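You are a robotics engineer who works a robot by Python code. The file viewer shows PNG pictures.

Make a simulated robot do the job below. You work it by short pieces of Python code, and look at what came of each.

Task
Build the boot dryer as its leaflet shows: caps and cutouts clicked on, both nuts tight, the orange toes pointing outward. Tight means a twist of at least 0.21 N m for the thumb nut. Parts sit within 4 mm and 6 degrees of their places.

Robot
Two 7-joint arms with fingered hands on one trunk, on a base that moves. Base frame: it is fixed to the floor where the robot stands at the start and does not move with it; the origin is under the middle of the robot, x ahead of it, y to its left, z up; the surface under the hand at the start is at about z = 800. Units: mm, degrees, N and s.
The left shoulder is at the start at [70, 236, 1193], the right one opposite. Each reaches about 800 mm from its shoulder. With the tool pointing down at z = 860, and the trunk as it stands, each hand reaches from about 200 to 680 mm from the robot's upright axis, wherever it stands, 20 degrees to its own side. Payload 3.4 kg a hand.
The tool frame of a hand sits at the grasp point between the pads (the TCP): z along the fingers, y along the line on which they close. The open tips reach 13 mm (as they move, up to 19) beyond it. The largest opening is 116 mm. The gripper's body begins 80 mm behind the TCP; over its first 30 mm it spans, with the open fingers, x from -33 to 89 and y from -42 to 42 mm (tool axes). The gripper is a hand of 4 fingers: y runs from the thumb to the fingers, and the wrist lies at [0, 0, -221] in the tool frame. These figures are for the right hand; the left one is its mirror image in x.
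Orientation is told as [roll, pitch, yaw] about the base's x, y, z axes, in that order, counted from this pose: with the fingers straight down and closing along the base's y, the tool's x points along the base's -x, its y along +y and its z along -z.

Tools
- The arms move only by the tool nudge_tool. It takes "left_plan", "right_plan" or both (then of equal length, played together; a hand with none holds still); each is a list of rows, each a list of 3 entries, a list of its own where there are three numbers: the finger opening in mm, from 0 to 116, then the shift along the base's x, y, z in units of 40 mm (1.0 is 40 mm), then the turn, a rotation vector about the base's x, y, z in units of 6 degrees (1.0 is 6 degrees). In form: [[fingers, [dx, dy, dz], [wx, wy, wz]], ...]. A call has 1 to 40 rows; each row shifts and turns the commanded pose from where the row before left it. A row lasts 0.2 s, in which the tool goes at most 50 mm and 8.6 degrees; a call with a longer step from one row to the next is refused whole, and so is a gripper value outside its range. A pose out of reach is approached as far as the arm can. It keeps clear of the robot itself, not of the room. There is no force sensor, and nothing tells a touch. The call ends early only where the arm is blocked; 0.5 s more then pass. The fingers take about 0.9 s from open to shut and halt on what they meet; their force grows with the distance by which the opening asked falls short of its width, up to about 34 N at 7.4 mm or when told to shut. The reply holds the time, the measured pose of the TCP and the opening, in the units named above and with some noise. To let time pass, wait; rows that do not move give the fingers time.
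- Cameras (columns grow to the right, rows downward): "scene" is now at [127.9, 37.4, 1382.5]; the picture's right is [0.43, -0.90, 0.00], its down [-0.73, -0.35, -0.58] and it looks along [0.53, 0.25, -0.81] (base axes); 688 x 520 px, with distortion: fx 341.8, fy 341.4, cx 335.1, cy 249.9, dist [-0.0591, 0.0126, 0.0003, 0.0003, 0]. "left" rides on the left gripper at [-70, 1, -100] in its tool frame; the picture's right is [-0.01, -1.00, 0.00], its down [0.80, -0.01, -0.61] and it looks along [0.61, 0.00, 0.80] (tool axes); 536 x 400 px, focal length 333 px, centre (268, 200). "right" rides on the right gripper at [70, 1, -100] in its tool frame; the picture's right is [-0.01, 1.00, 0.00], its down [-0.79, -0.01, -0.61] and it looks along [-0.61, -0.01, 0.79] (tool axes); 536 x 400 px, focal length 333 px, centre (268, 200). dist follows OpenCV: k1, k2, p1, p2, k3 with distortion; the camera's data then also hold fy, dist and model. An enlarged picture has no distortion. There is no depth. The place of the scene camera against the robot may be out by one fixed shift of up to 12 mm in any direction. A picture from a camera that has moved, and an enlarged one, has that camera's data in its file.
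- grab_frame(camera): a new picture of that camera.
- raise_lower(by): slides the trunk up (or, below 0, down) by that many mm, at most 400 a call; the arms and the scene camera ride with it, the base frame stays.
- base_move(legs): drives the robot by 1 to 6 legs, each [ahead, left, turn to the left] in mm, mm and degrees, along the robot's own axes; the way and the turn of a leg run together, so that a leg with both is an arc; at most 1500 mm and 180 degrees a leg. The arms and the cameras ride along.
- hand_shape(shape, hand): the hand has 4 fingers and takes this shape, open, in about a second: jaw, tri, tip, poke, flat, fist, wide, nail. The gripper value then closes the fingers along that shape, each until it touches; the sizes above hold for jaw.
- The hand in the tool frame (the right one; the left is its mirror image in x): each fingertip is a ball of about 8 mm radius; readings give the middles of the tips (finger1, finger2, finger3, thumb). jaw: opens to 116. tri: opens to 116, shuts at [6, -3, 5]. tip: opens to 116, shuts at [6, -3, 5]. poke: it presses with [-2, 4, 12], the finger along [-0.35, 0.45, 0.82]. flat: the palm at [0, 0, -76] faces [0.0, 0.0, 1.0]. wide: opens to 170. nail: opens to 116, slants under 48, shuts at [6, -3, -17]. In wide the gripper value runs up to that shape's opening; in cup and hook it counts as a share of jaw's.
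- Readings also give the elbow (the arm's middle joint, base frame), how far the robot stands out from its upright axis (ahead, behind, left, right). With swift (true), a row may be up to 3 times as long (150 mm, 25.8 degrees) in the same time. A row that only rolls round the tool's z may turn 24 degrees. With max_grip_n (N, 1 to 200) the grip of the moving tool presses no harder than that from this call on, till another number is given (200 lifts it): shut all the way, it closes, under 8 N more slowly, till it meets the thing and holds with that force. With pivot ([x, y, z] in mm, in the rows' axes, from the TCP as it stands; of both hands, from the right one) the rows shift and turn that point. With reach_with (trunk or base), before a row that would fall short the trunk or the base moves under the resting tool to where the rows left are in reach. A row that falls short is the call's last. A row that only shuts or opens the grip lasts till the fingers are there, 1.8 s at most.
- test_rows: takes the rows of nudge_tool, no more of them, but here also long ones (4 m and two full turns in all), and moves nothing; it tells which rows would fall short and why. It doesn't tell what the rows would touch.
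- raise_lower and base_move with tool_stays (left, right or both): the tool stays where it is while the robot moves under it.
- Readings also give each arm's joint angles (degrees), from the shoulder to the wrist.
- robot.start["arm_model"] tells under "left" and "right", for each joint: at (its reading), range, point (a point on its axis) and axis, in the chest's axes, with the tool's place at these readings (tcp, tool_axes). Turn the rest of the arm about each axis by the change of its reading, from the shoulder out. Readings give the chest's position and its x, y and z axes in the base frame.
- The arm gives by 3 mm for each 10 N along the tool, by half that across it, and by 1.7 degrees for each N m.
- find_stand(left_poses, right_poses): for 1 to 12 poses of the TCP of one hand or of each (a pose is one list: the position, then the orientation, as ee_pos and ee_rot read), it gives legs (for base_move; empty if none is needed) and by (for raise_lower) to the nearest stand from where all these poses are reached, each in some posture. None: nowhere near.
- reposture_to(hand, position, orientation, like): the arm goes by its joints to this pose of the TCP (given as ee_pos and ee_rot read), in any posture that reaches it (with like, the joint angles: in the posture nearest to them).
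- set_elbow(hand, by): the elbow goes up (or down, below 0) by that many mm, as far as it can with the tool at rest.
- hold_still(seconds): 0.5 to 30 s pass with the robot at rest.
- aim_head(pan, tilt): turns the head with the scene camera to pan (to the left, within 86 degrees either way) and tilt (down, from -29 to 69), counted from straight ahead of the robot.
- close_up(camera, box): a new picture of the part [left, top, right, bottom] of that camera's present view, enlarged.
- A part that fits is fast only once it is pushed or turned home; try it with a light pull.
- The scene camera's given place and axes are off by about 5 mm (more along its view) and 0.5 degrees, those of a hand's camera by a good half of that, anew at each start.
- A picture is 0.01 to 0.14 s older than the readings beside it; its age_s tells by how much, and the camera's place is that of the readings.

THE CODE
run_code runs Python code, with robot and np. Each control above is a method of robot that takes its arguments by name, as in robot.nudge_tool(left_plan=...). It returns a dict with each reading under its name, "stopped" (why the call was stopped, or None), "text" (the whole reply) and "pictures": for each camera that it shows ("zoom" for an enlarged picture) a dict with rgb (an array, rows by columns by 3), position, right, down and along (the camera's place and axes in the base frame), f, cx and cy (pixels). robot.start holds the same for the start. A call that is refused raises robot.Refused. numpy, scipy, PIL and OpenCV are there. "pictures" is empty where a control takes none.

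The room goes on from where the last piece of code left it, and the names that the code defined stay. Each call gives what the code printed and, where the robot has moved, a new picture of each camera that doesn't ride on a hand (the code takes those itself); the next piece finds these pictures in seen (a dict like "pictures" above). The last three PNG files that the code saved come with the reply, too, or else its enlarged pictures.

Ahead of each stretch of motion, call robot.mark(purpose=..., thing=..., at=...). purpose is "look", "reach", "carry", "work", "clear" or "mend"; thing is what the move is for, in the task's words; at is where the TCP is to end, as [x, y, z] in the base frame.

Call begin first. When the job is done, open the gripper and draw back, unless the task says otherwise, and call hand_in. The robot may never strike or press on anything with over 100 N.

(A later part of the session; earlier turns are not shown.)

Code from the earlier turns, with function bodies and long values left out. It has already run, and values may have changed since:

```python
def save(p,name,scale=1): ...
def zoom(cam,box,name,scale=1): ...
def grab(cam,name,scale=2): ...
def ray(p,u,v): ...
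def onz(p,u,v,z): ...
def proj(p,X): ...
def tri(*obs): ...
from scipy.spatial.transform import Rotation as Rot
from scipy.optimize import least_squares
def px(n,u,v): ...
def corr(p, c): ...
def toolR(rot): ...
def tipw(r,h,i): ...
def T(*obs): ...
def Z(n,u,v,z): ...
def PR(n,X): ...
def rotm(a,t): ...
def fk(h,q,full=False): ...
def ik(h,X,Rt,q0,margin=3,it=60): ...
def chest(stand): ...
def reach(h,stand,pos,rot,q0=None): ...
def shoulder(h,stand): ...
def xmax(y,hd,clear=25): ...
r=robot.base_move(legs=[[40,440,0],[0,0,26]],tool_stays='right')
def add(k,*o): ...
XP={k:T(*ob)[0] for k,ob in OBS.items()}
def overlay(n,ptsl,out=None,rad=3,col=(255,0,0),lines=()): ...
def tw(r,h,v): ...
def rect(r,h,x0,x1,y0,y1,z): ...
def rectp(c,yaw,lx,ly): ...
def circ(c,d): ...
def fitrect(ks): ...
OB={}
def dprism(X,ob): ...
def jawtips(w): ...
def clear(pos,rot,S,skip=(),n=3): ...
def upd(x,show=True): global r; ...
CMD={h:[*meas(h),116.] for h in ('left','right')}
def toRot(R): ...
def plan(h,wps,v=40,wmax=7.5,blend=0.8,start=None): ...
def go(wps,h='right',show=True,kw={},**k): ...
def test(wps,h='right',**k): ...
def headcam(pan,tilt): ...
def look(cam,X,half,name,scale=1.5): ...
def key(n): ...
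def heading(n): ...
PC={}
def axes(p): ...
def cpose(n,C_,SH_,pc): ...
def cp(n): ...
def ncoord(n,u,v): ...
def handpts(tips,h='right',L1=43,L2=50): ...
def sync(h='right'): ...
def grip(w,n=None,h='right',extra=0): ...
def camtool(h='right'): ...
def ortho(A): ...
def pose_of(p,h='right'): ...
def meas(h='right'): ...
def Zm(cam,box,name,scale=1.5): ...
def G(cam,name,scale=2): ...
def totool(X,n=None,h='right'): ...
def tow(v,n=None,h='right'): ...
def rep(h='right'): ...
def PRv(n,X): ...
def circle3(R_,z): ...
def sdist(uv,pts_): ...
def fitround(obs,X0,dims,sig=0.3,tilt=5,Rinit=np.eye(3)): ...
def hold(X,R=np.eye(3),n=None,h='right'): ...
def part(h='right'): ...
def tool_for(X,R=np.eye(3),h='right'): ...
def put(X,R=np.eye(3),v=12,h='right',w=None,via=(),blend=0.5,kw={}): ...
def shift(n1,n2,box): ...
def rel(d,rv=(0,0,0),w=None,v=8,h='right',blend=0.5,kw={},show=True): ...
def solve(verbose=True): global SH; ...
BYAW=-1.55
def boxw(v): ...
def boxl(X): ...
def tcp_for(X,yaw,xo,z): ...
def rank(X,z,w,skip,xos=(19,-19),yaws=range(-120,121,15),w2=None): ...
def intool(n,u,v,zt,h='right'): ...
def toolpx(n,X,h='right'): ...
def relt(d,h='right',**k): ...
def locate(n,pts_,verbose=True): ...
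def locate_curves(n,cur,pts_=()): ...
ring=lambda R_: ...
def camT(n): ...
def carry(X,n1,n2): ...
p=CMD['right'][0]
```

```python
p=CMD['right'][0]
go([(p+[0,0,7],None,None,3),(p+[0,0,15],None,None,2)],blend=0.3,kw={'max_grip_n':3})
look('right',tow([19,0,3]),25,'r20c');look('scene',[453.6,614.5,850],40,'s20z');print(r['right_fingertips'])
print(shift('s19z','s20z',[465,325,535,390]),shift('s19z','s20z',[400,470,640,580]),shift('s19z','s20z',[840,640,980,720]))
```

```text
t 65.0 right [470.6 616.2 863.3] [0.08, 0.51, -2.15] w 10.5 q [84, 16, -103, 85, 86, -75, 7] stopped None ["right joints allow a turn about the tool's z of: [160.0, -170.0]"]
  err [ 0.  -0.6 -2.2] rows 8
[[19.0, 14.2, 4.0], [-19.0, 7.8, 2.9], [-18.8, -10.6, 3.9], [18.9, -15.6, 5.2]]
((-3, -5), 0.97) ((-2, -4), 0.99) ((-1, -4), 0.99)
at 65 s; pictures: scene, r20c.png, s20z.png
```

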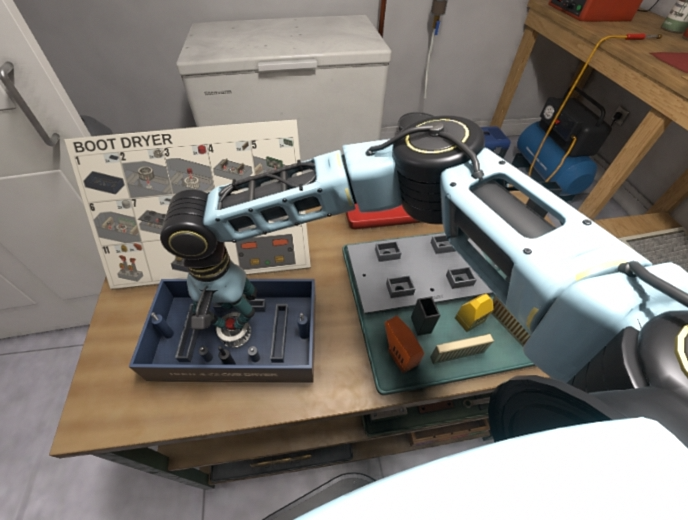

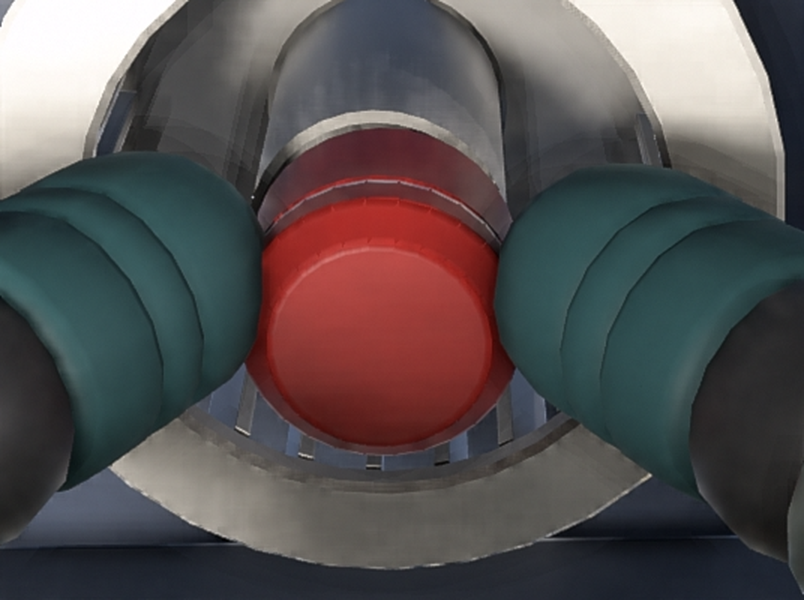

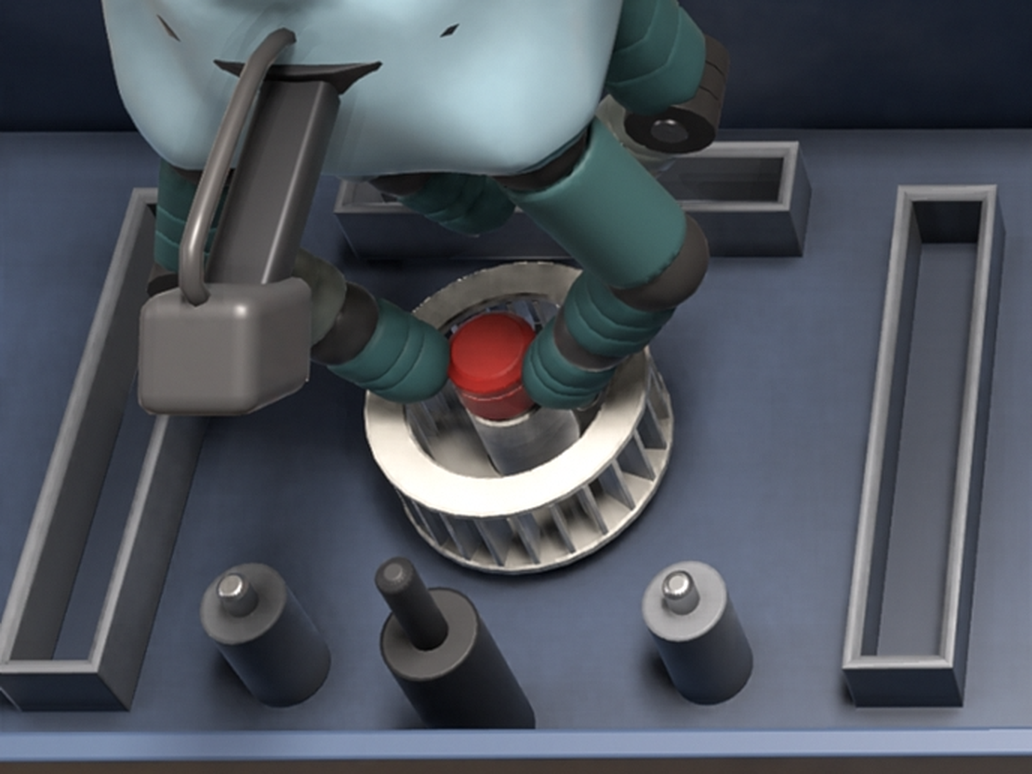

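```python
def rect_from(ks):
    FL,FR,BR,BL=[XP[k] for k in ks];c=(FL+FR+BR+BL)/4
    ex=(BL-FL+BR-FR)/2;ey=(FL-FR+BL-BR)/2
    lx,ly=np.linalg.norm(ex[:2]),np.linalg.norm(ey[:2])
    a=np.degrees(np.arctan2(ex[1],ex[0]));b=np.degrees(np.arctan2(ey[1],ey[0]))-90
    return c,round(float((a*lx**2+b*ly**2)/(lx**2+ly**2)),2),round(float(lx),1),round(float(ly),1)
for nm,ks in {'h1':['h1FL','h1FR','h1BR','h1BL'],'h2':['h2FL','h2FR','h2BR','h2BL'],'sh1':['sh1FL','sh1FR','sh1BR','sh1BL'],'sh2':['sh2FL','sh2FR','sh2BR','sh2BL'],'t1':['t1d','t1c','t1b','t1a'],'t2':['t2FL','t2FR','t2BR','t2BL']}.items(): print(nm,rect_from(ks))
for s in ('sFL','sFR','sBL','sBR'): print(s,rect_from([s+'_FL',s+'_FR',s+'_BR',s+'_BL']))
del OB['red'];OB['redon']=(circ(boxw([0,0,0]),18),846,862)
H1=rect_from(['h1FL','h1FR','h1BR','h1BL'])
print(clear([*H1[0][:2],853],[0,0,H1[1]-90],handpts(jawtips(28)),skip=('h1',)))
print(clear(boxw([0,82,857]),[0,0,BYAW],handpts(jawtips(24)),skip=('slotL',)))
p=CMD['right'][0]
wp=[(p+[0,0,45],None,30,20),([470,560,940],None,None),([H1[0][0]+5,H1[0][1]+25,925],[0,0,H1[1]-90],28),([H1[0][0],H1[0][1],882],None,28,20)]
test(wp)
```

```text
h1 (array([404. , 212.8, 856.8]), 9.76, 14.0, 99.6)
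h2 (array([455.5, 100.1, 856.8]), 27.4, 100.1, 14.0)
sh1 (array([548.5,  50.2, 874.5]), -19.48, 27.5, 39.3)
sh2 (array([466.1, 267.6, 875.2]), 8.51, 39.9, 27.1)
t1 (array([479.5, -44.7, 954.8]), -26.4, 40.0, 27.1)
t2 (array([694.9, -20.8, 954.9]), 3.91, 30.9, 39.5)
sFL (array([537.8, 300. , 844.7]), 8.32, 35.5, 46.4)
sFR (array([555. , 173.8, 845.7]), 8.49, 34.2, 46.4)
sBL (array([629.9, 313.7, 844. ]), 7.3, 33.8, 46.8)
sBR (array([646.2, 186.6, 845.2]), 8.36, 32.9, 46.4)
[(8.2, 'sh2'), (11.1, 'y2t'), (12.1, 'y2')]
[(5.4, 'postL'), (7.3, 'studL'), (15.7, 'wallL')]
20 right hand would fall short: row 14, 15, 16 (row 14: joint 4 at its end (1 is at the shoulder); short by 18.0 mm and 4.0 degrees; the last pose is in reach with the trunk moved by 50.0 mm; with reach_with the robot looks for a place from which the rows are in reach)
right fingertips at the last pose, as now bent (base frame): [[415.0, 232.0, 877.0], [415.0, 194.0, 878.0], [398.0, 191.0, 878.0], [385.0, 227.0, 876.0]]
at 65 s; pictures: scene
```

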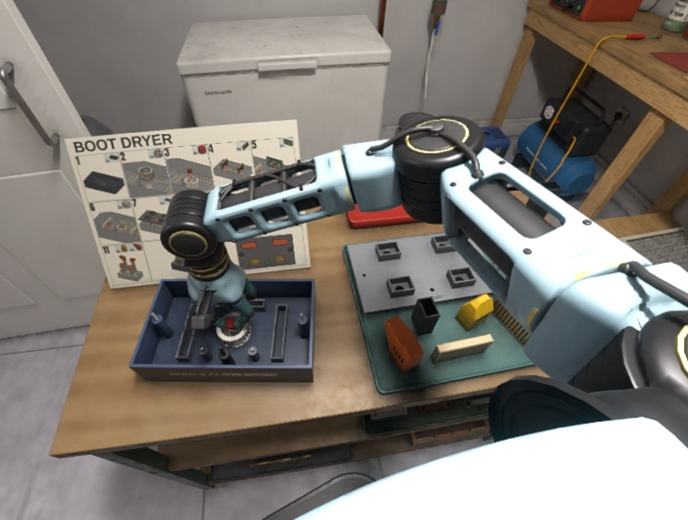

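```python
qn=r['right_joint angles']
need={'h1':(404,212.8,853,-80),'h1up':(404,212.8,925,-80),'h1up2':(440,260,945,-80),'h2':(455.5,100,853,27),'slotL':(456,696,857,0),'slotLup':(456,696,925,0),'cut1':(700,50,820,-70),'nut1':(640,-42,822,0),'pinCL':(428,665,858,0),'studL':(457,741,884,0),'sh2':(466,267,865,8),'o1':(410,315,850,26),'o1up':(410,315,930,26),'t2':(695,-21,935,0),'lid':(555,174,840,98),'tallL':(500,677,1060,0),'orL':(500,677,1100,90)}
for dz in (0,40,60,80,110):
    stand=(39.8,434.6,25,1197+dz);o=[]
    for k,p in need.items():
        q,e=reach('right',stand,p[:3],[0,0,p[3]],qn); o.append(f"{k}:{e:.0f}/{q[3]:.0f}")
    print(dz,' '.join(o))
print(r['trunk travel left (down, up)'])
```

```text
0 h1:8/141 h1up:26/141 h1up2:7/141 h2:0/125 slotL:0/62 slotLup:0/67 cut1:0/44 nut1:0/50 pinCL:0/78 studL:0/43 sh2:0/133 o1:0/141 o1up:19/141 t2:0/40 lid:0/109 tallL:0/62 orL:0/58
40 h1:0/138 h1up:18/141 h1up2:2/141 h2:0/121 slotL:0/57 slotLup:0/64 cut1:0/34 nut1:0/42 pinCL:0/74 studL:0/36 sh2:0/129 o1:0/136 o1up:12/141 t2:0/36 lid:0/104 tallL:0/64 orL:0/62
60 h1:0/135 h1up:12/141 h1up2:0/140 h2:0/119 slotL:0/54 slotLup:0/63 cut1:0/24 nut1:0/36 pinCL:0/71 studL:0/31 sh2:0/126 o1:0/133 o1up:6/141 t2:0/33 lid:0/102 tallL:0/64 orL:0/63
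80 h1:0/132 h1up:5/141 h1up2:0/138 h2:0/116 slotL:0/49 slotLup:0/61 cut1:3/11 nut1:0/27 pinCL:0/68 studL:3/30 sh2:0/124 o1:0/130 o1up:0/141 t2:0/28 lid:0/99 tallL:0/65 orL:0/64
110 h1:0/127 h1up:0/139 h1up2:0/135 h2:0/111 slotL:0/42 slotLup:0/57 cut1:17/6 nut1:7/5 pinCL:0/63 studL:9/28 sh2:0/119 o1:0/125 o1up:0/137 t2:1/11 lid:0/94 tallL:0/64 orL:0/65
[-704.0, 236.0]
at 65 s; pictures: none, as the robot has not moved
```

```python
robot.mark(purpose='clear',thing='red cap',at=[471,616,945])
grip(30,20)
upd(robot.raise_lower(by=80));CMD['right'][0]=CMD['right'][0]+[0,0,80];CMD['left'][0]=CMD['left'][0]+[0,0,80]
look('scene',[453.6,614.5,850],40,'s21z')
robot.mark(purpose='reach',thing='heater',at=[404,212.8,853])
wp=[([440,300,935],[0,0,-65],28),([H1[0][0]+8,H1[0][1]+5,905],[0,0,H1[1]-90],28),([H1[0][0],H1[0][1],882],None,28,20)]
test(wp)
```

```text
t 66.2 right [471.7 615.4 863.8] [0.05, 0.63, -2.11] w 29.8 q [84, 16, -103, 85, 86, -75, 7] stopped None ["right joints allow a turn about the tool's z of: [160.0, -170.0]"]
  tips [[18.9, 23.1, 3.4], [-19.1, 22.7, 5.8], [-19.6, -22.9, 3.8], [17.9, -24.3, 4.9]]
t 67.9 right [470.4 615.9 943.9] [0.12, 0.7, -2.14] w 29.9 q [85, 16, -103, 85, 87, -75, 7] stopped None []
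16 every row is in reach
right fingertips at the last pose, as now bent (base frame): [[424.0, 235.0, 877.0], [430.0, 197.0, 875.0], [385.0, 190.0, 876.0], [379.0, 227.0, 876.0]]
at 68 s; pictures: scene, s21z.png
```

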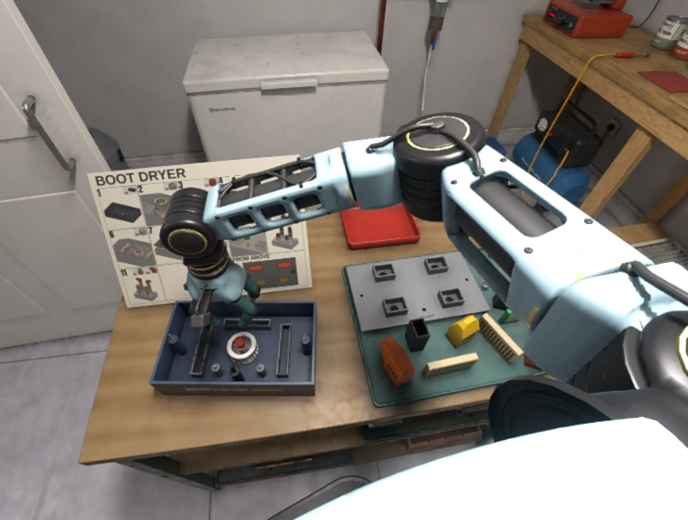

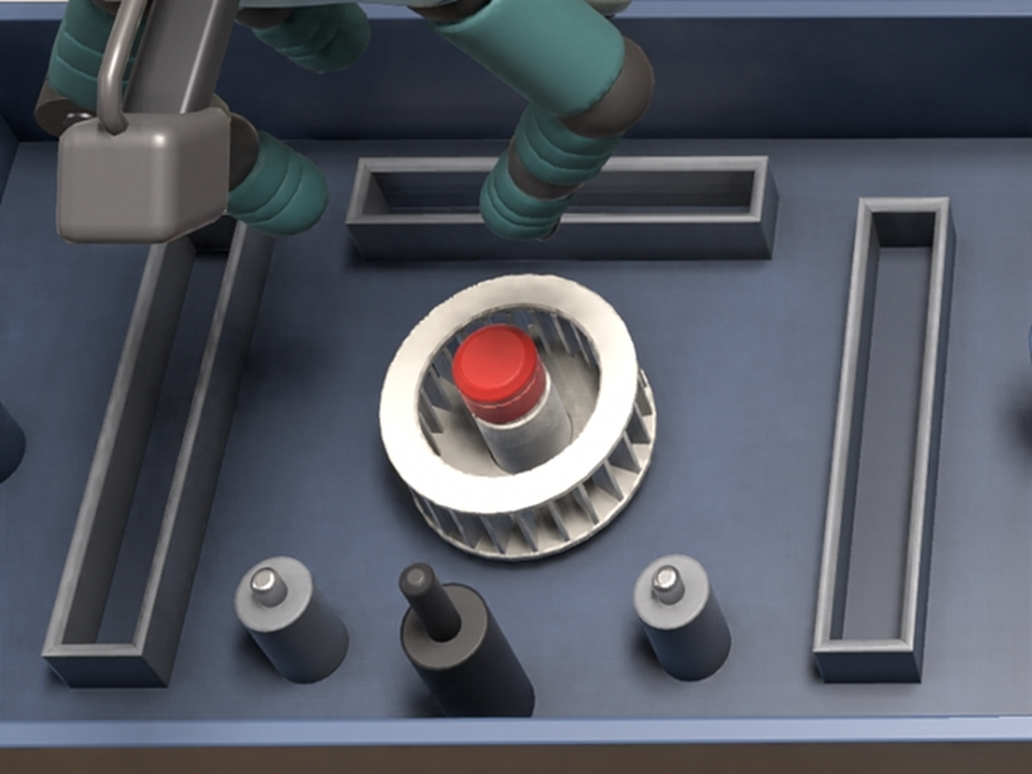

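```python
def pathclear(wps,skip=(),h='right',held=None,**k):
    rows,end,Y=plan(h,wps,**k);R=CMD[h][1].copy();best=(99,)
    for i,row in enumerate(rows):
        R=Rot.from_rotvec(np.radians(np.array(row[2])*6)).as_matrix()@R
        S=handpts(jawtips(row[0]),h)
        if held is not None: S=np.vstack([S,held])
        c=clear(Y[i+1,:3],toRot(R),S,skip=skip,n=1)[0]
        if c[0]<best[0]: best=(*c,i)
    return best
wp=wp[:2]+[([H1[0][0],H1[0][1],880],None,28,20),([H1[0][0],H1[0][1],852],None,28,12)]
print(pathclear(wp,skip=('h1',)))
go(wp)
look('right',[*H1[0][:2],850],70,'r22z')
overlay('r22z',[XP[k] for k in ('h1FL','h1FR','h1BR','h1BL')])
```

```text
(7.7, 'sh2', 17)
t 72.4 right [404.3 212.3 850.2] [0.22, 0.37, -80.18] w 28.7 q [75, 98, -124, 132, 53, -54, 61] stopped None ["right joints allow a turn about the tool's z of: [110.0, -230.0]"]
  err [ 0.3 -0.5 -1.8] rows 18
at 72 s; pictures: scene, r22z.png
```

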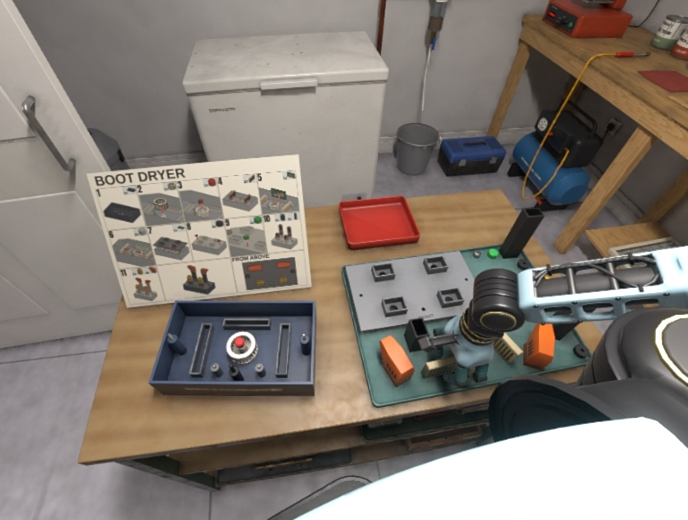

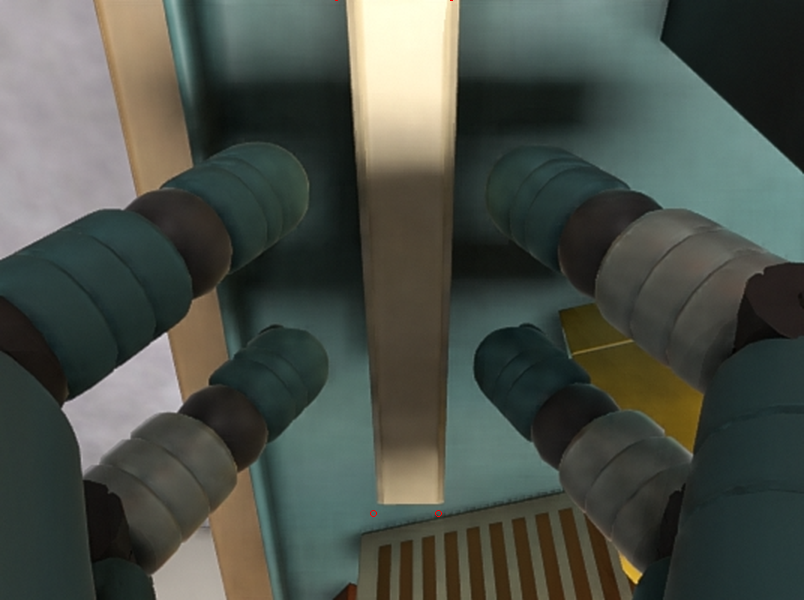

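```python
grip(6,16)
def boxpts(lx,ly,z0,z1,step=12):
    xs=np.linspace(-lx/2,lx/2,max(2,int(lx/step)+1));ys=np.linspace(-ly/2,ly/2,max(2,int(ly/step)+1));zs=np.linspace(z0,z1,max(2,int(abs(z1-z0)/step)+1))
    return np.array([[x,y,z,0] for x in xs for y in ys for z in zs])
del OB['h1']
p=CMD['right'][0];tg=boxw([0,82,895])
wp=[(p+[4,0,35],None,None,18),(p+[22,10,90],None,None,30),([450,400,950],[0,0,-40],None),([455,660,948],[0,0,BYAW],None),(tg+[0,0,30],None,None,25),(tg,None,None,15)]
print(pathclear(wp,skip=('floor',),held=boxpts(100,14,-5,45)));test(wp)
```

```text
t 73.7 right [404.2 212.3 849.7] [0.2, 0.38, -80.16] w 11.0 q [75, 98, -125, 132, 53, -54, 61] stopped None ["right joints allow a turn about the tool's z of: [110.0, -230.0]"]
  tips [[18.8, 12.8, 3.7], [-18.7, 12.4, 4.1], [-19.4, -11.5, 4.4], [18.7, -10.0, 4.3]]
(12.7, 'y2t', 0)
23 every row is in reach
right fingertips at the last pose, as now bent (base frame): [[437.0, 709.0, 890.0], [475.0, 707.0, 890.0], [475.0, 683.0, 890.0], [437.0, 685.0, 890.0]]
at 74 s; pictures: scene
```

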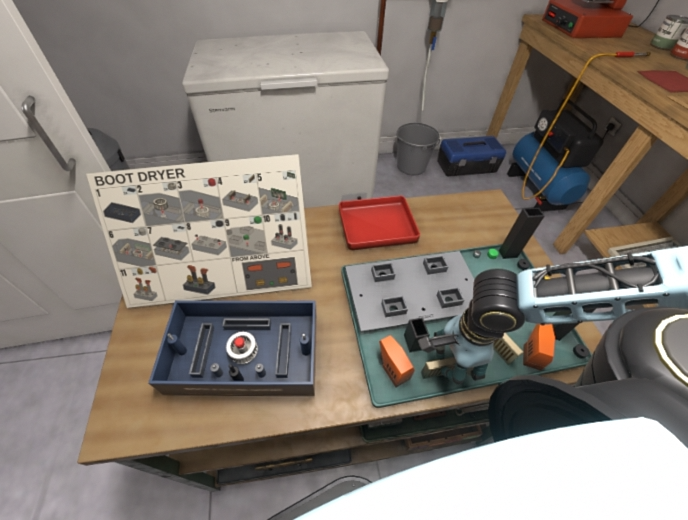

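```python
robot.mark(purpose='carry',thing='heater',at=list(boxw([0,82,855])))
go(wp)
G('right','r23');look('scene',boxw([0,75,865]),85,'s23z');Zm('right',[170,0,370,150],'r23z')
```

```text
t 79.5 right [455.8 696.4 894.8] [0.02, 0.24, -1.53] w 11.1 q [76, -4, -102, 57, 84, -74, 0] stopped None ["right joints allow a turn about the tool's z of: [170.0, -170.0]"]
  err [ 0.  -0.1 -0.2] rows 23
at 80 s; pictures: scene, r23.png, s23z.png, r23z.png
```

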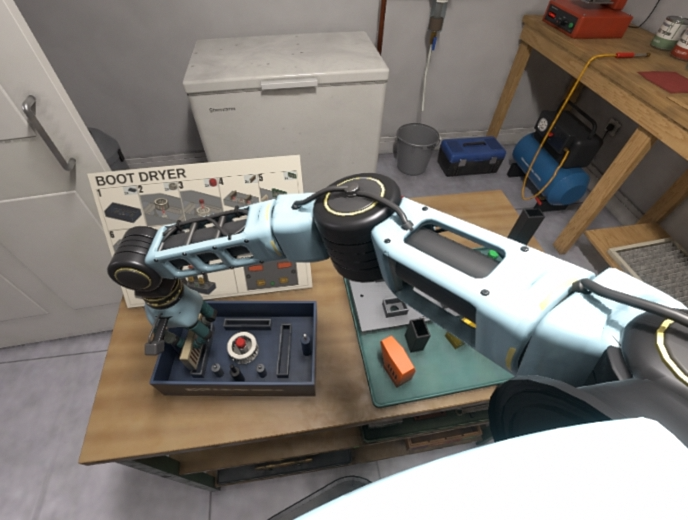

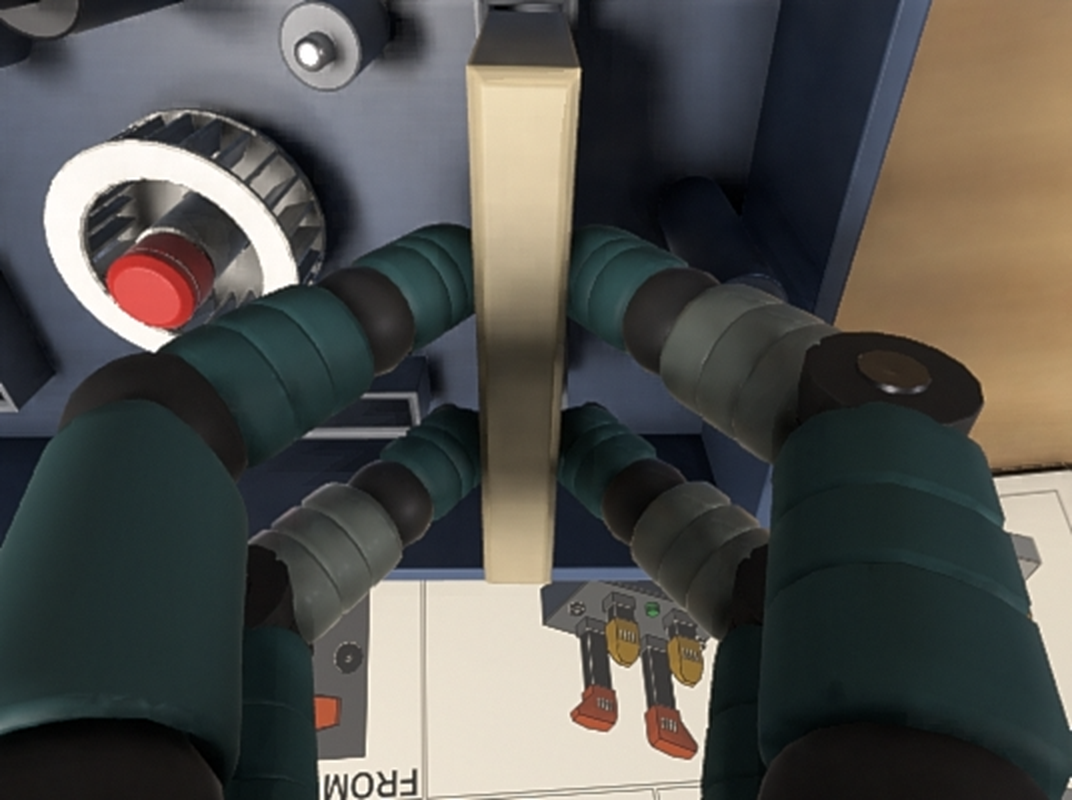

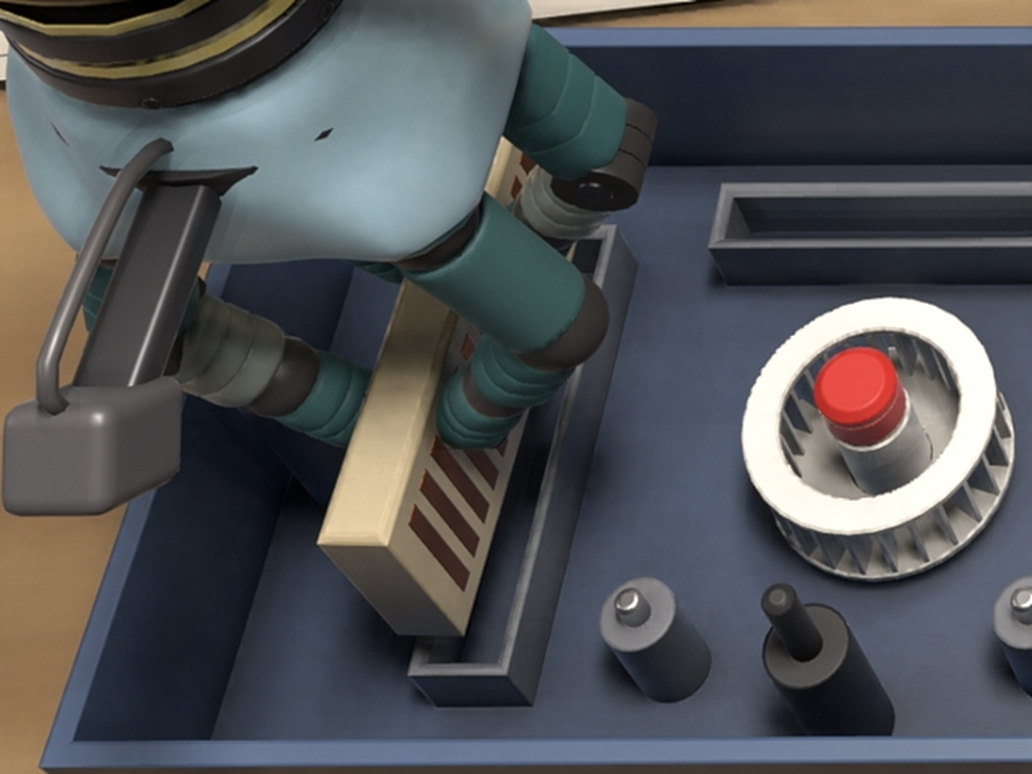

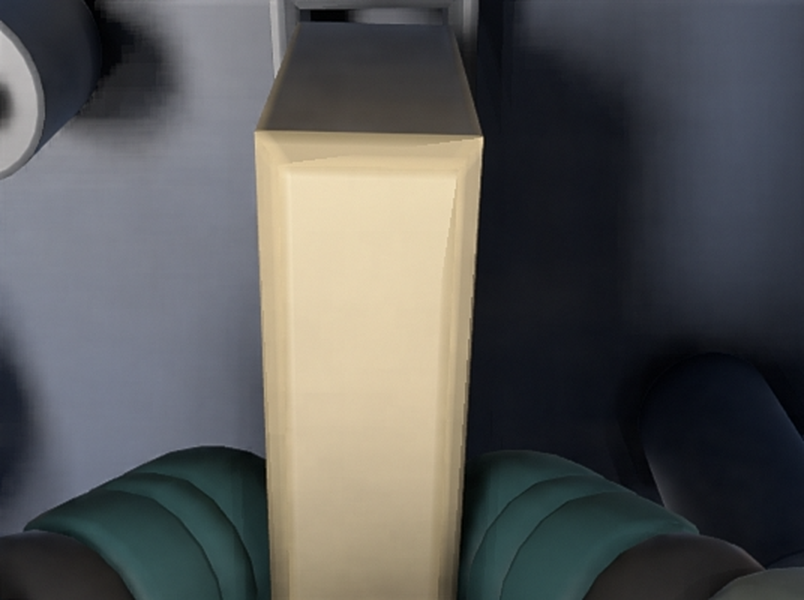

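```python
def fitrigid(ptsl,X0,R0,lines=(),sr=4,verbose=True):
    """ptsl: (picture, object point, (u,v)); lines: (picture, objA, objB, [pixels])"""
    def res(x):
        R=Rot.from_rotvec(np.radians(x[3:6])).as_matrix()@R0;o=[x[3:6]/sr]
        for n,a,uv in ptsl: o.append((PRv(n,x[:3]+R@np.array(a,float))[0]-uv)/1.5)
        for n,a,b,pp in lines: o.append(sdist(PRv(n,np.array([a,b],float)@R.T+x[:3]),np.array(pp,float))/1.5)
        return np.concatenate(o)
    s=least_squares(res,np.concatenate([X0,[0,0,0]]),loss='soft_l1');x=s.x;sd=np.sqrt(np.diag(np.linalg.inv(s.jac.T@s.jac)))
    R=Rot.from_rotvec(np.radians(x[3:6])).as_matrix()@R0
    if verbose: print('pos',np.round(x[:3],2).tolist(),'rot vs nominal',np.round(x[3:6],2).tolist(),'sd',np.round(sd,2).tolist(),'res',np.round(s.fun[3:]*1.5).astype(int).tolist())
    return x[:3],R
def Rz(a): return rotm([0,0,1],np.radians(a))
for k,(u,v) in {'pinCL':(626,600),'pinS':(778,598),'slotL_FL':(408,676),'slotL_FR':(508,676),'slotL_BR':(616,225),'slotF_FL':(709,248),'slotF_BL':(722,184),'boxFL':(41,768),'redon':(857,381),'hA':(317,545),'hB':(387,547),'hC':(398,634),'hD':(465,635)}.items(): add(k,('s23z',u,v))
for k,(u,v) in {'pinCL':(311,52),'redon':(151,292),'slotF_BL':(424,437),'slotF_FL':(415,392)}.items(): add(k,('r23',u,v))
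for k,(u,v) in {'hA':(483,137),'hB':(255,131),'hC':(452,25),'hD':(300,22)}.items(): add(k,('r23z',u,v))
solve();print([(k,boxl(XP[k])) for k in ('hA','hB','hC','hD','redon','slotL_FL','slotL_FR','slotL_BR','slotL_BL')]);print(PC[key('r23')],PC[key('s23z')])
pl_=[('r23z',(-50,-7,-1),(255,131)),('r23z',(-50,7,-1),(483,137)),('r23z',(-50,-7,-50),(300,22)),('r23z',(-50,7,-50),(452,25)),('r23',(50,-7,-1),(486,582)),('r23',(50,7,-1),(551,582)),
('s23z',(-50,7,-1),(317,545)),('s23z',(-50,-7,-1),(387,547)),('s23z',(-50,7,-50),(398,634)),('s23z',(-50,-7,-50),(465,635)),('s23z',(50,7,-1),(501,139))]
Xh,Rh=fitrigid(pl_,tow([0,0,-6]),Rz(BYAW));print(boxl(Xh),boxl(Xh+Rh@[-50,0,-50]),boxl(Xh+Rh@[50,0,-50]))
```

```text
{'scene': [6.69, 4.71, -4.82, -0.2, 0.08, -0.24], 'left': [0.25, 0.78, 3.26, -0.06, -0.14, -0.16], 'right': [2.07, -1.69, 3.72, 0.2, 0.22, -0.16]} [-2.3 -3.3  1. ] 218.7
outliers [('red', 'r11z', 3.5), ('t2BR', 'r0', 3.4), ('sBR_BR', 's2_tray2', 3.1), ('sBR_BL', 's_lid', 3.0), ('sFR_FL', 's2_tray2', 2.8), ('t2FL', 'r0', 2.7), ('cut1', 'r11', 2.7), ('h1FL', 's2_tray2', 2.6)]
[('hA', array([-50.8,  90. , 899.6])), ('hB', array([-51.3,  75.8, 899.9])), ('hC', array([-51.1,  89.7, 851.5])), ('hD', array([-51.3,  75.9, 850.9])), ('redon', array([  0.8,   0. , 860. ])), ('slotL_FL', array([-53.6,  92.9, 833.3])), ('slotL_FR', array([-53.5,  71.4, 833.1])), ('slotL_BR', array([ 53.2,  71.8, 833.5])), ('slotL_BL', array([ 53.3,  93.1, 833.2]))]
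[-0.1  0.2  0.7  0.   0.  -0.1] [ 0.2 -0.   0.1 -0.   0.   0.1]
pos [454.7, 696.01, 901.1] rot vs nominal [-0.08, 0.16, -1.58] sd [0.08, 0.13, 0.29, 0.15, 0.12, 0.14] res [1, 0, -1, 0, -1, 0, 1, 1, -1, -2, 0, -1, 0, -2, 0, -2, 0, 0, -1, 0, -40, -38]
[ -1.1  81.5 901.1] [-51.2  82.8 851.2] [ 48.7  80.1 851. ]
at 80 s; pictures: none, as the robot has not moved
```

```python
def correct(Xp,Rp,Xt,Rt,via=None,v=8,h='right',blend=0.3,kw={},w=None):
    """move so that the part, measured at (Xp,Rp) now, ends at (Xt,Rt); via = height above the end at which it is lined up"""
    p,R,_=CMD[h];pm,_=meas(h);dR=Rt@Rp.T
    off=pm-Xp;end=p+(np.array(Xt)+dR@off)-pm
    wp=[]
    if via is not None: wp.append((end+[0,0,via],dR@R,None,max(v,8)))
    wp.append((end,dR@R,w,v));return go(wp,h=h,blend=blend,kw=kw)
Xh,Rh=fitrigid(pl_[:-1],tow([0,0,-6]),Rz(BYAW))
correct(Xh,Rh,boxw([0,82.2,878]),Rz(BYAW),via=9,v=4)
look('scene',boxw([0,75,865]),85,'s24z');Zm('right',[170,0,370,150],'r24z');print(shift('r23z','r24z',[240,110,500,200]))
```

```text
pos [454.67, 696.08, 901.27] rot vs nominal [-0.08, 0.12, -1.49] sd [0.07, 0.12, 0.26, 0.15, 0.11, 0.13] res [0, 0, -1, -1, -1, 0, 1, 1, 0, -1, 0, 0, 0, -2, 0, -3, 0, 0, -1, 0]
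t 81.1 right [457.4 696.6 870.5] [0.29, 0.38, 0.06] w 11.1 q [73, -6, -102, 54, 82, -71, -3] stopped None ["right joints allow a turn about the tool's z of: [180.0, -160.0]"]
  err [ 0.5 -0.5 -1.2] rows 6
((-2, 0), 1.0)
at 81 s; pictures: scene, s24z.png, r24z.png
```

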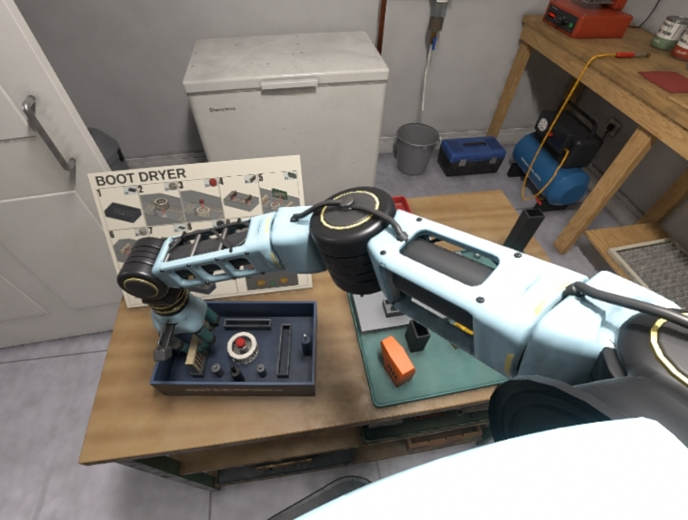

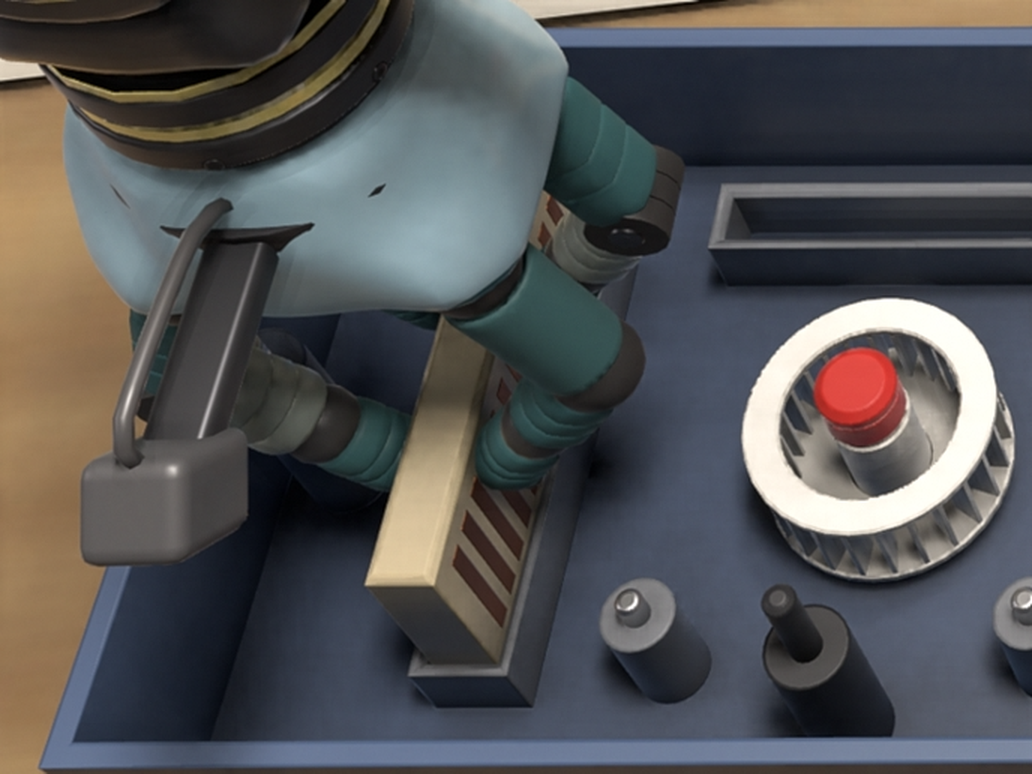

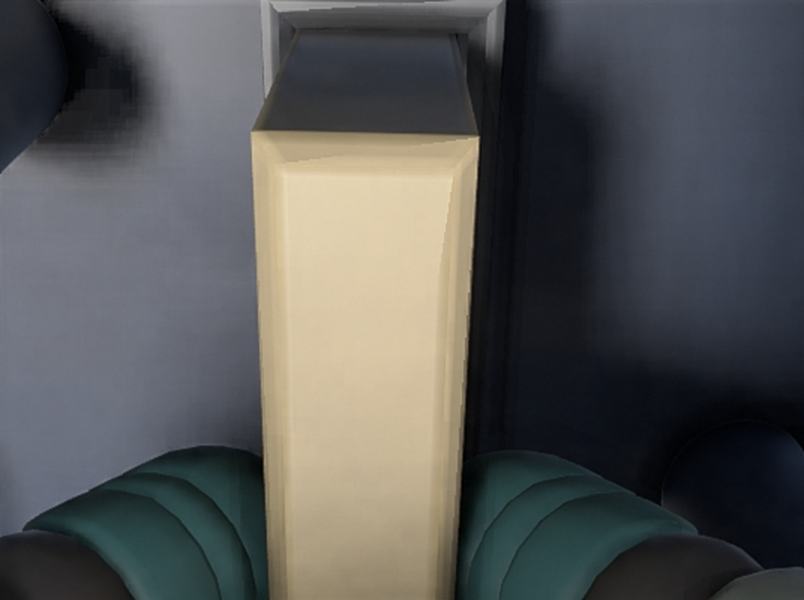

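```python
rel([0,0.4,-18.5],v=5,blend=0.3)
look('scene',boxw([0,75,850]),85,'s25z');Zm('right',[170,0,370,150],'r25z');print(shift('r24z','r25z',[240,110,500,200]))
overlay('s25z',[XP[k] for k in ('pinCL','pinS','slotL_FL','slotL_FR')],lines=[[boxw([x,82.2+y,z]) for x,y in ((-50,-7),(-50,7),(50,7),(50,-7),(-50,-7))] for z in (860,)])
```

```text
t 82.5 right [457.9 696.1 856.1] [0.45, 0.25, 0.01] w 11.5 q [71, -7, -102, 50, 82, -70, -5] stopped None ["right joints allow a turn about the tool's z of: [180.0, -160.0]"]
  err [ 0.9 -1.4  2.9] rows 5
((-2, 4), 0.99)
at 82 s; pictures: scene, r25z.png, s25z.png
```

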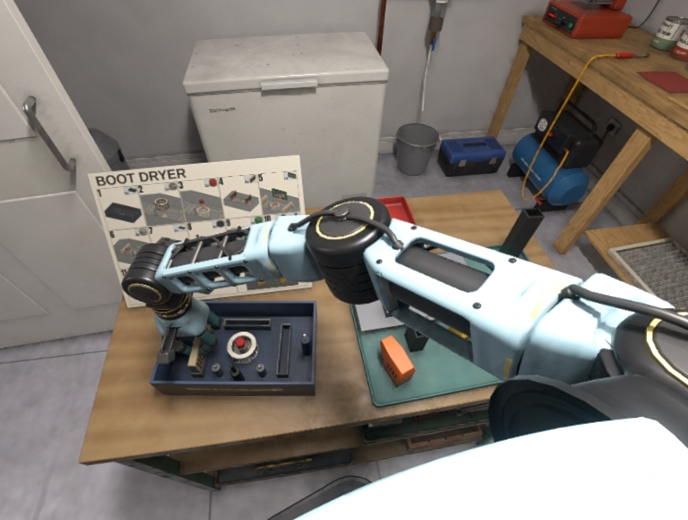

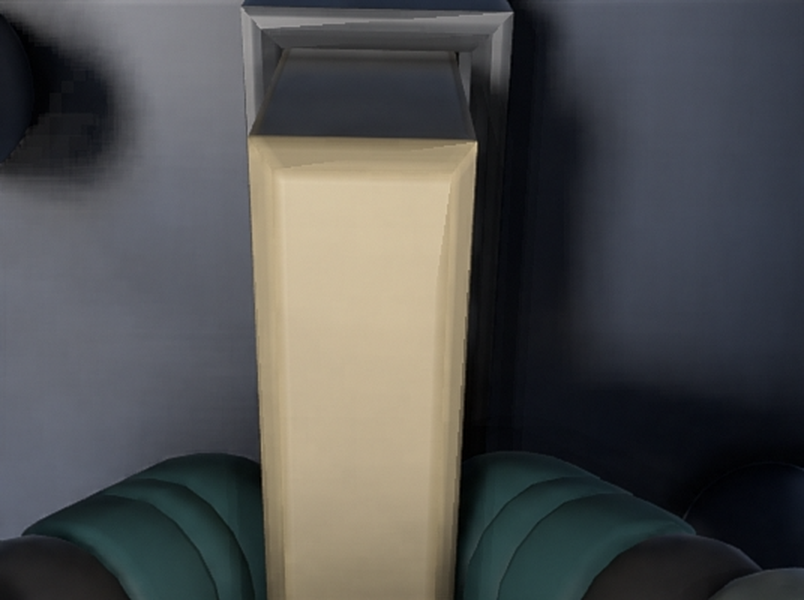

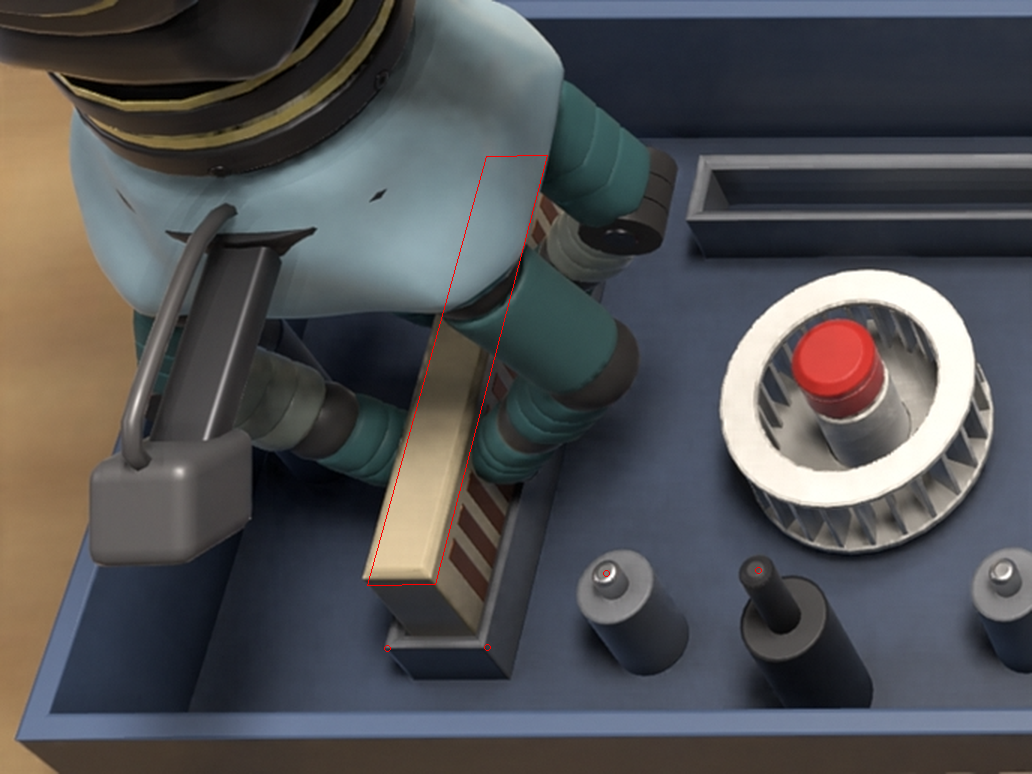

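```python
robot.mark(purpose='clear',thing='heater',at=list(boxw([0,82,920])))
OB['heatL']=(rectp(boxw([0,82,0]),BYAW,100,14),813,863.5)
rel([0,0,2.5],w=22,v=3,blend=0.2,show=False,kw={'max_grip_n':16})
H2=rect_from(['h2FL','h2FR','h2BR','h2BL']);p=CMD['right'][0]
print(r['right_gripper_width'],clear([*H2[0][:2],852],[0,0,H2[1]],handpts(jawtips(28)),skip=('h2',)))
wp=[(p+[0,0,55],None,22,20),([460,600,945],None,28),([460,150,935],[0,0,H2[1]],28),([*H2[0][:2],895],None,28,25),([*H2[0][:2],852.5],None,28,12)]
print(pathclear(wp,skip=('h2','heatL')));test(wp)
```

```text
21.0 [(4.0, 'y2'), (9.3, 'y2t'), (10.2, 'filt')]
(4.1, 'y2', 25)
26 every row is in reach
right fingertips at the last pose, as now bent (base frame): [[431.0, 106.0, 847.0], [465.0, 123.0, 847.0], [480.0, 93.0, 847.0], [448.0, 76.0, 847.0]]
at 83 s; pictures: scene
```

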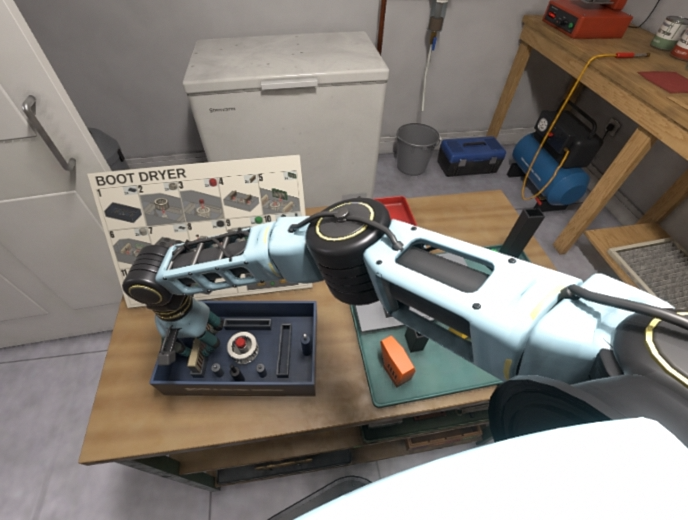

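```python
g=H2[0][:2]-8*Rz(H2[1])[:2,0]
wp=[(p+[0,0,55],None,22,20),([460,600,945],None,28),([452,150,935],[0,0,H2[1]],28),([*g,895],None,28,25),([*g,852.5],None,28,12)]
print(pathclear(wp,skip=('h2','heatL')))
robot.mark(purpose='reach',thing='heater',at=[*g,852.5])
go(wp)
G('right','r26')
```

```text
(5.3, 'postL', 0)
t 90.0 right [448.8  94.7 850.7] [0.09, 0.58, 27.3] w 25.3 q [80, 110, -123, 116, 72, -52, -81] stopped None ["right joints allow a turn about the tool's z of: [270.0, -90.0]"]
  err [ 0.4 -1.8 -1.8] rows 27
at 90 s; pictures: scene, r26.png
```

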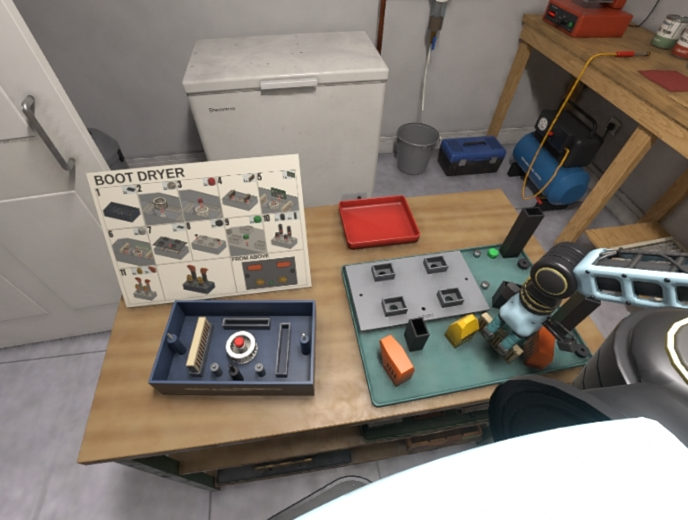

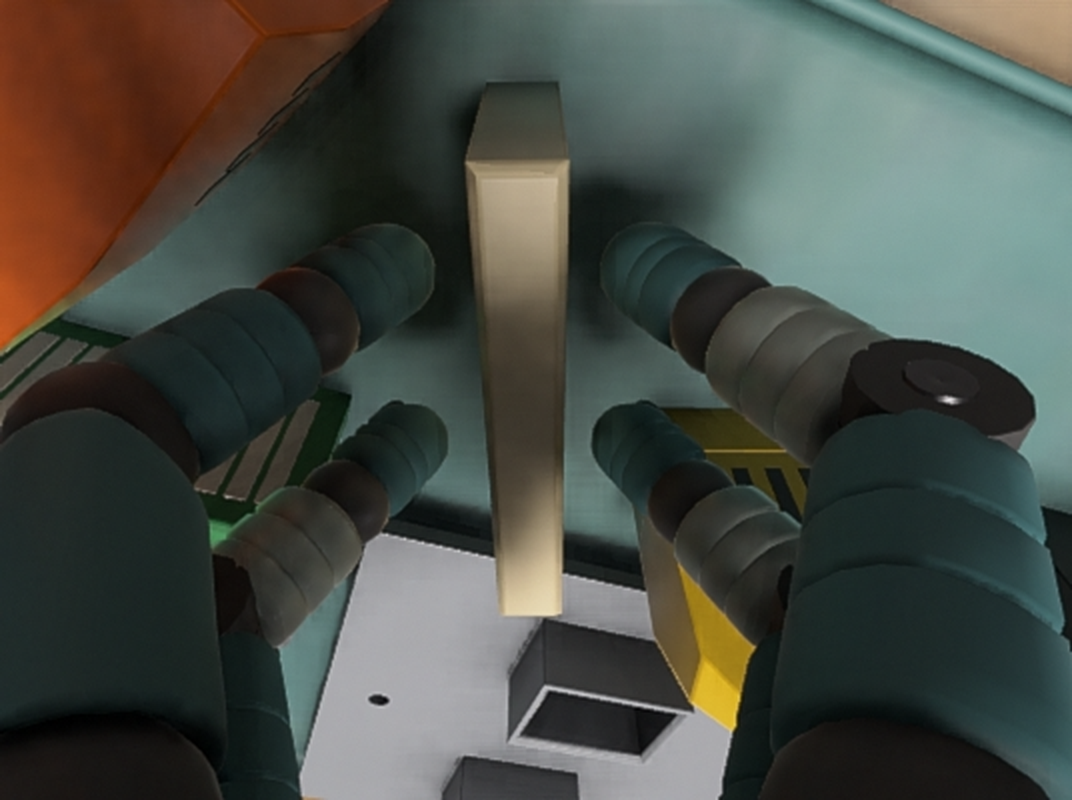

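```python
grip(6,16)
del OB['h2']
p=CMD['right'][0];tg=boxw([-8,-82,895])
wp=[(p+[0,0,45],None,None,18),(p+[0,10,100],None,None,30),([446,490,952],[0,0,BYAW],None),(tg+[0,0,40],None,None,25),(tg,None,None,15)]
held=boxpts(100,14,-5,45)+[-8,0,0,0]
c=pathclear(wp,skip=('floor',),held=held);print(c)
if c[0]>5:
    robot.mark(purpose='carry',thing='heater',at=list(boxw([-8,-82,856])))
    go(wp)
    G('right','r27');look('scene',boxw([0,-75,865]),85,'s27z');Zm('right',[170,0,370,150],'r27z')
```

```text
t 91.3 right [448.8  94.8 850.4] [0.1, 0.58, 27.32] w 10.3 q [80, 110, -123, 116, 72, -51, -81] stopped None ["right joints allow a turn about the tool's z of: [270.0, -90.0]"]
  tips [[18.9, 12.2, 3.8], [-18.5, 13.2, 3.6], [-19.6, -11.0, 4.9], [18.0, -12.3, 2.9]]
(14.4, 'y2', 0)
t 97.1 right [443.2 533.  894.7] [0.05, 0.3, -1.48] w 10.4 q [78, 31, -106, 104, 75, -72, 13] stopped None ["right joints allow a turn about the tool's z of: [160.0, -180.0]"]
  err [-0.1  0.3 -0.3] rows 22
at 97 s; pictures: scene, r27.png, s27z.png, r27z.png
```

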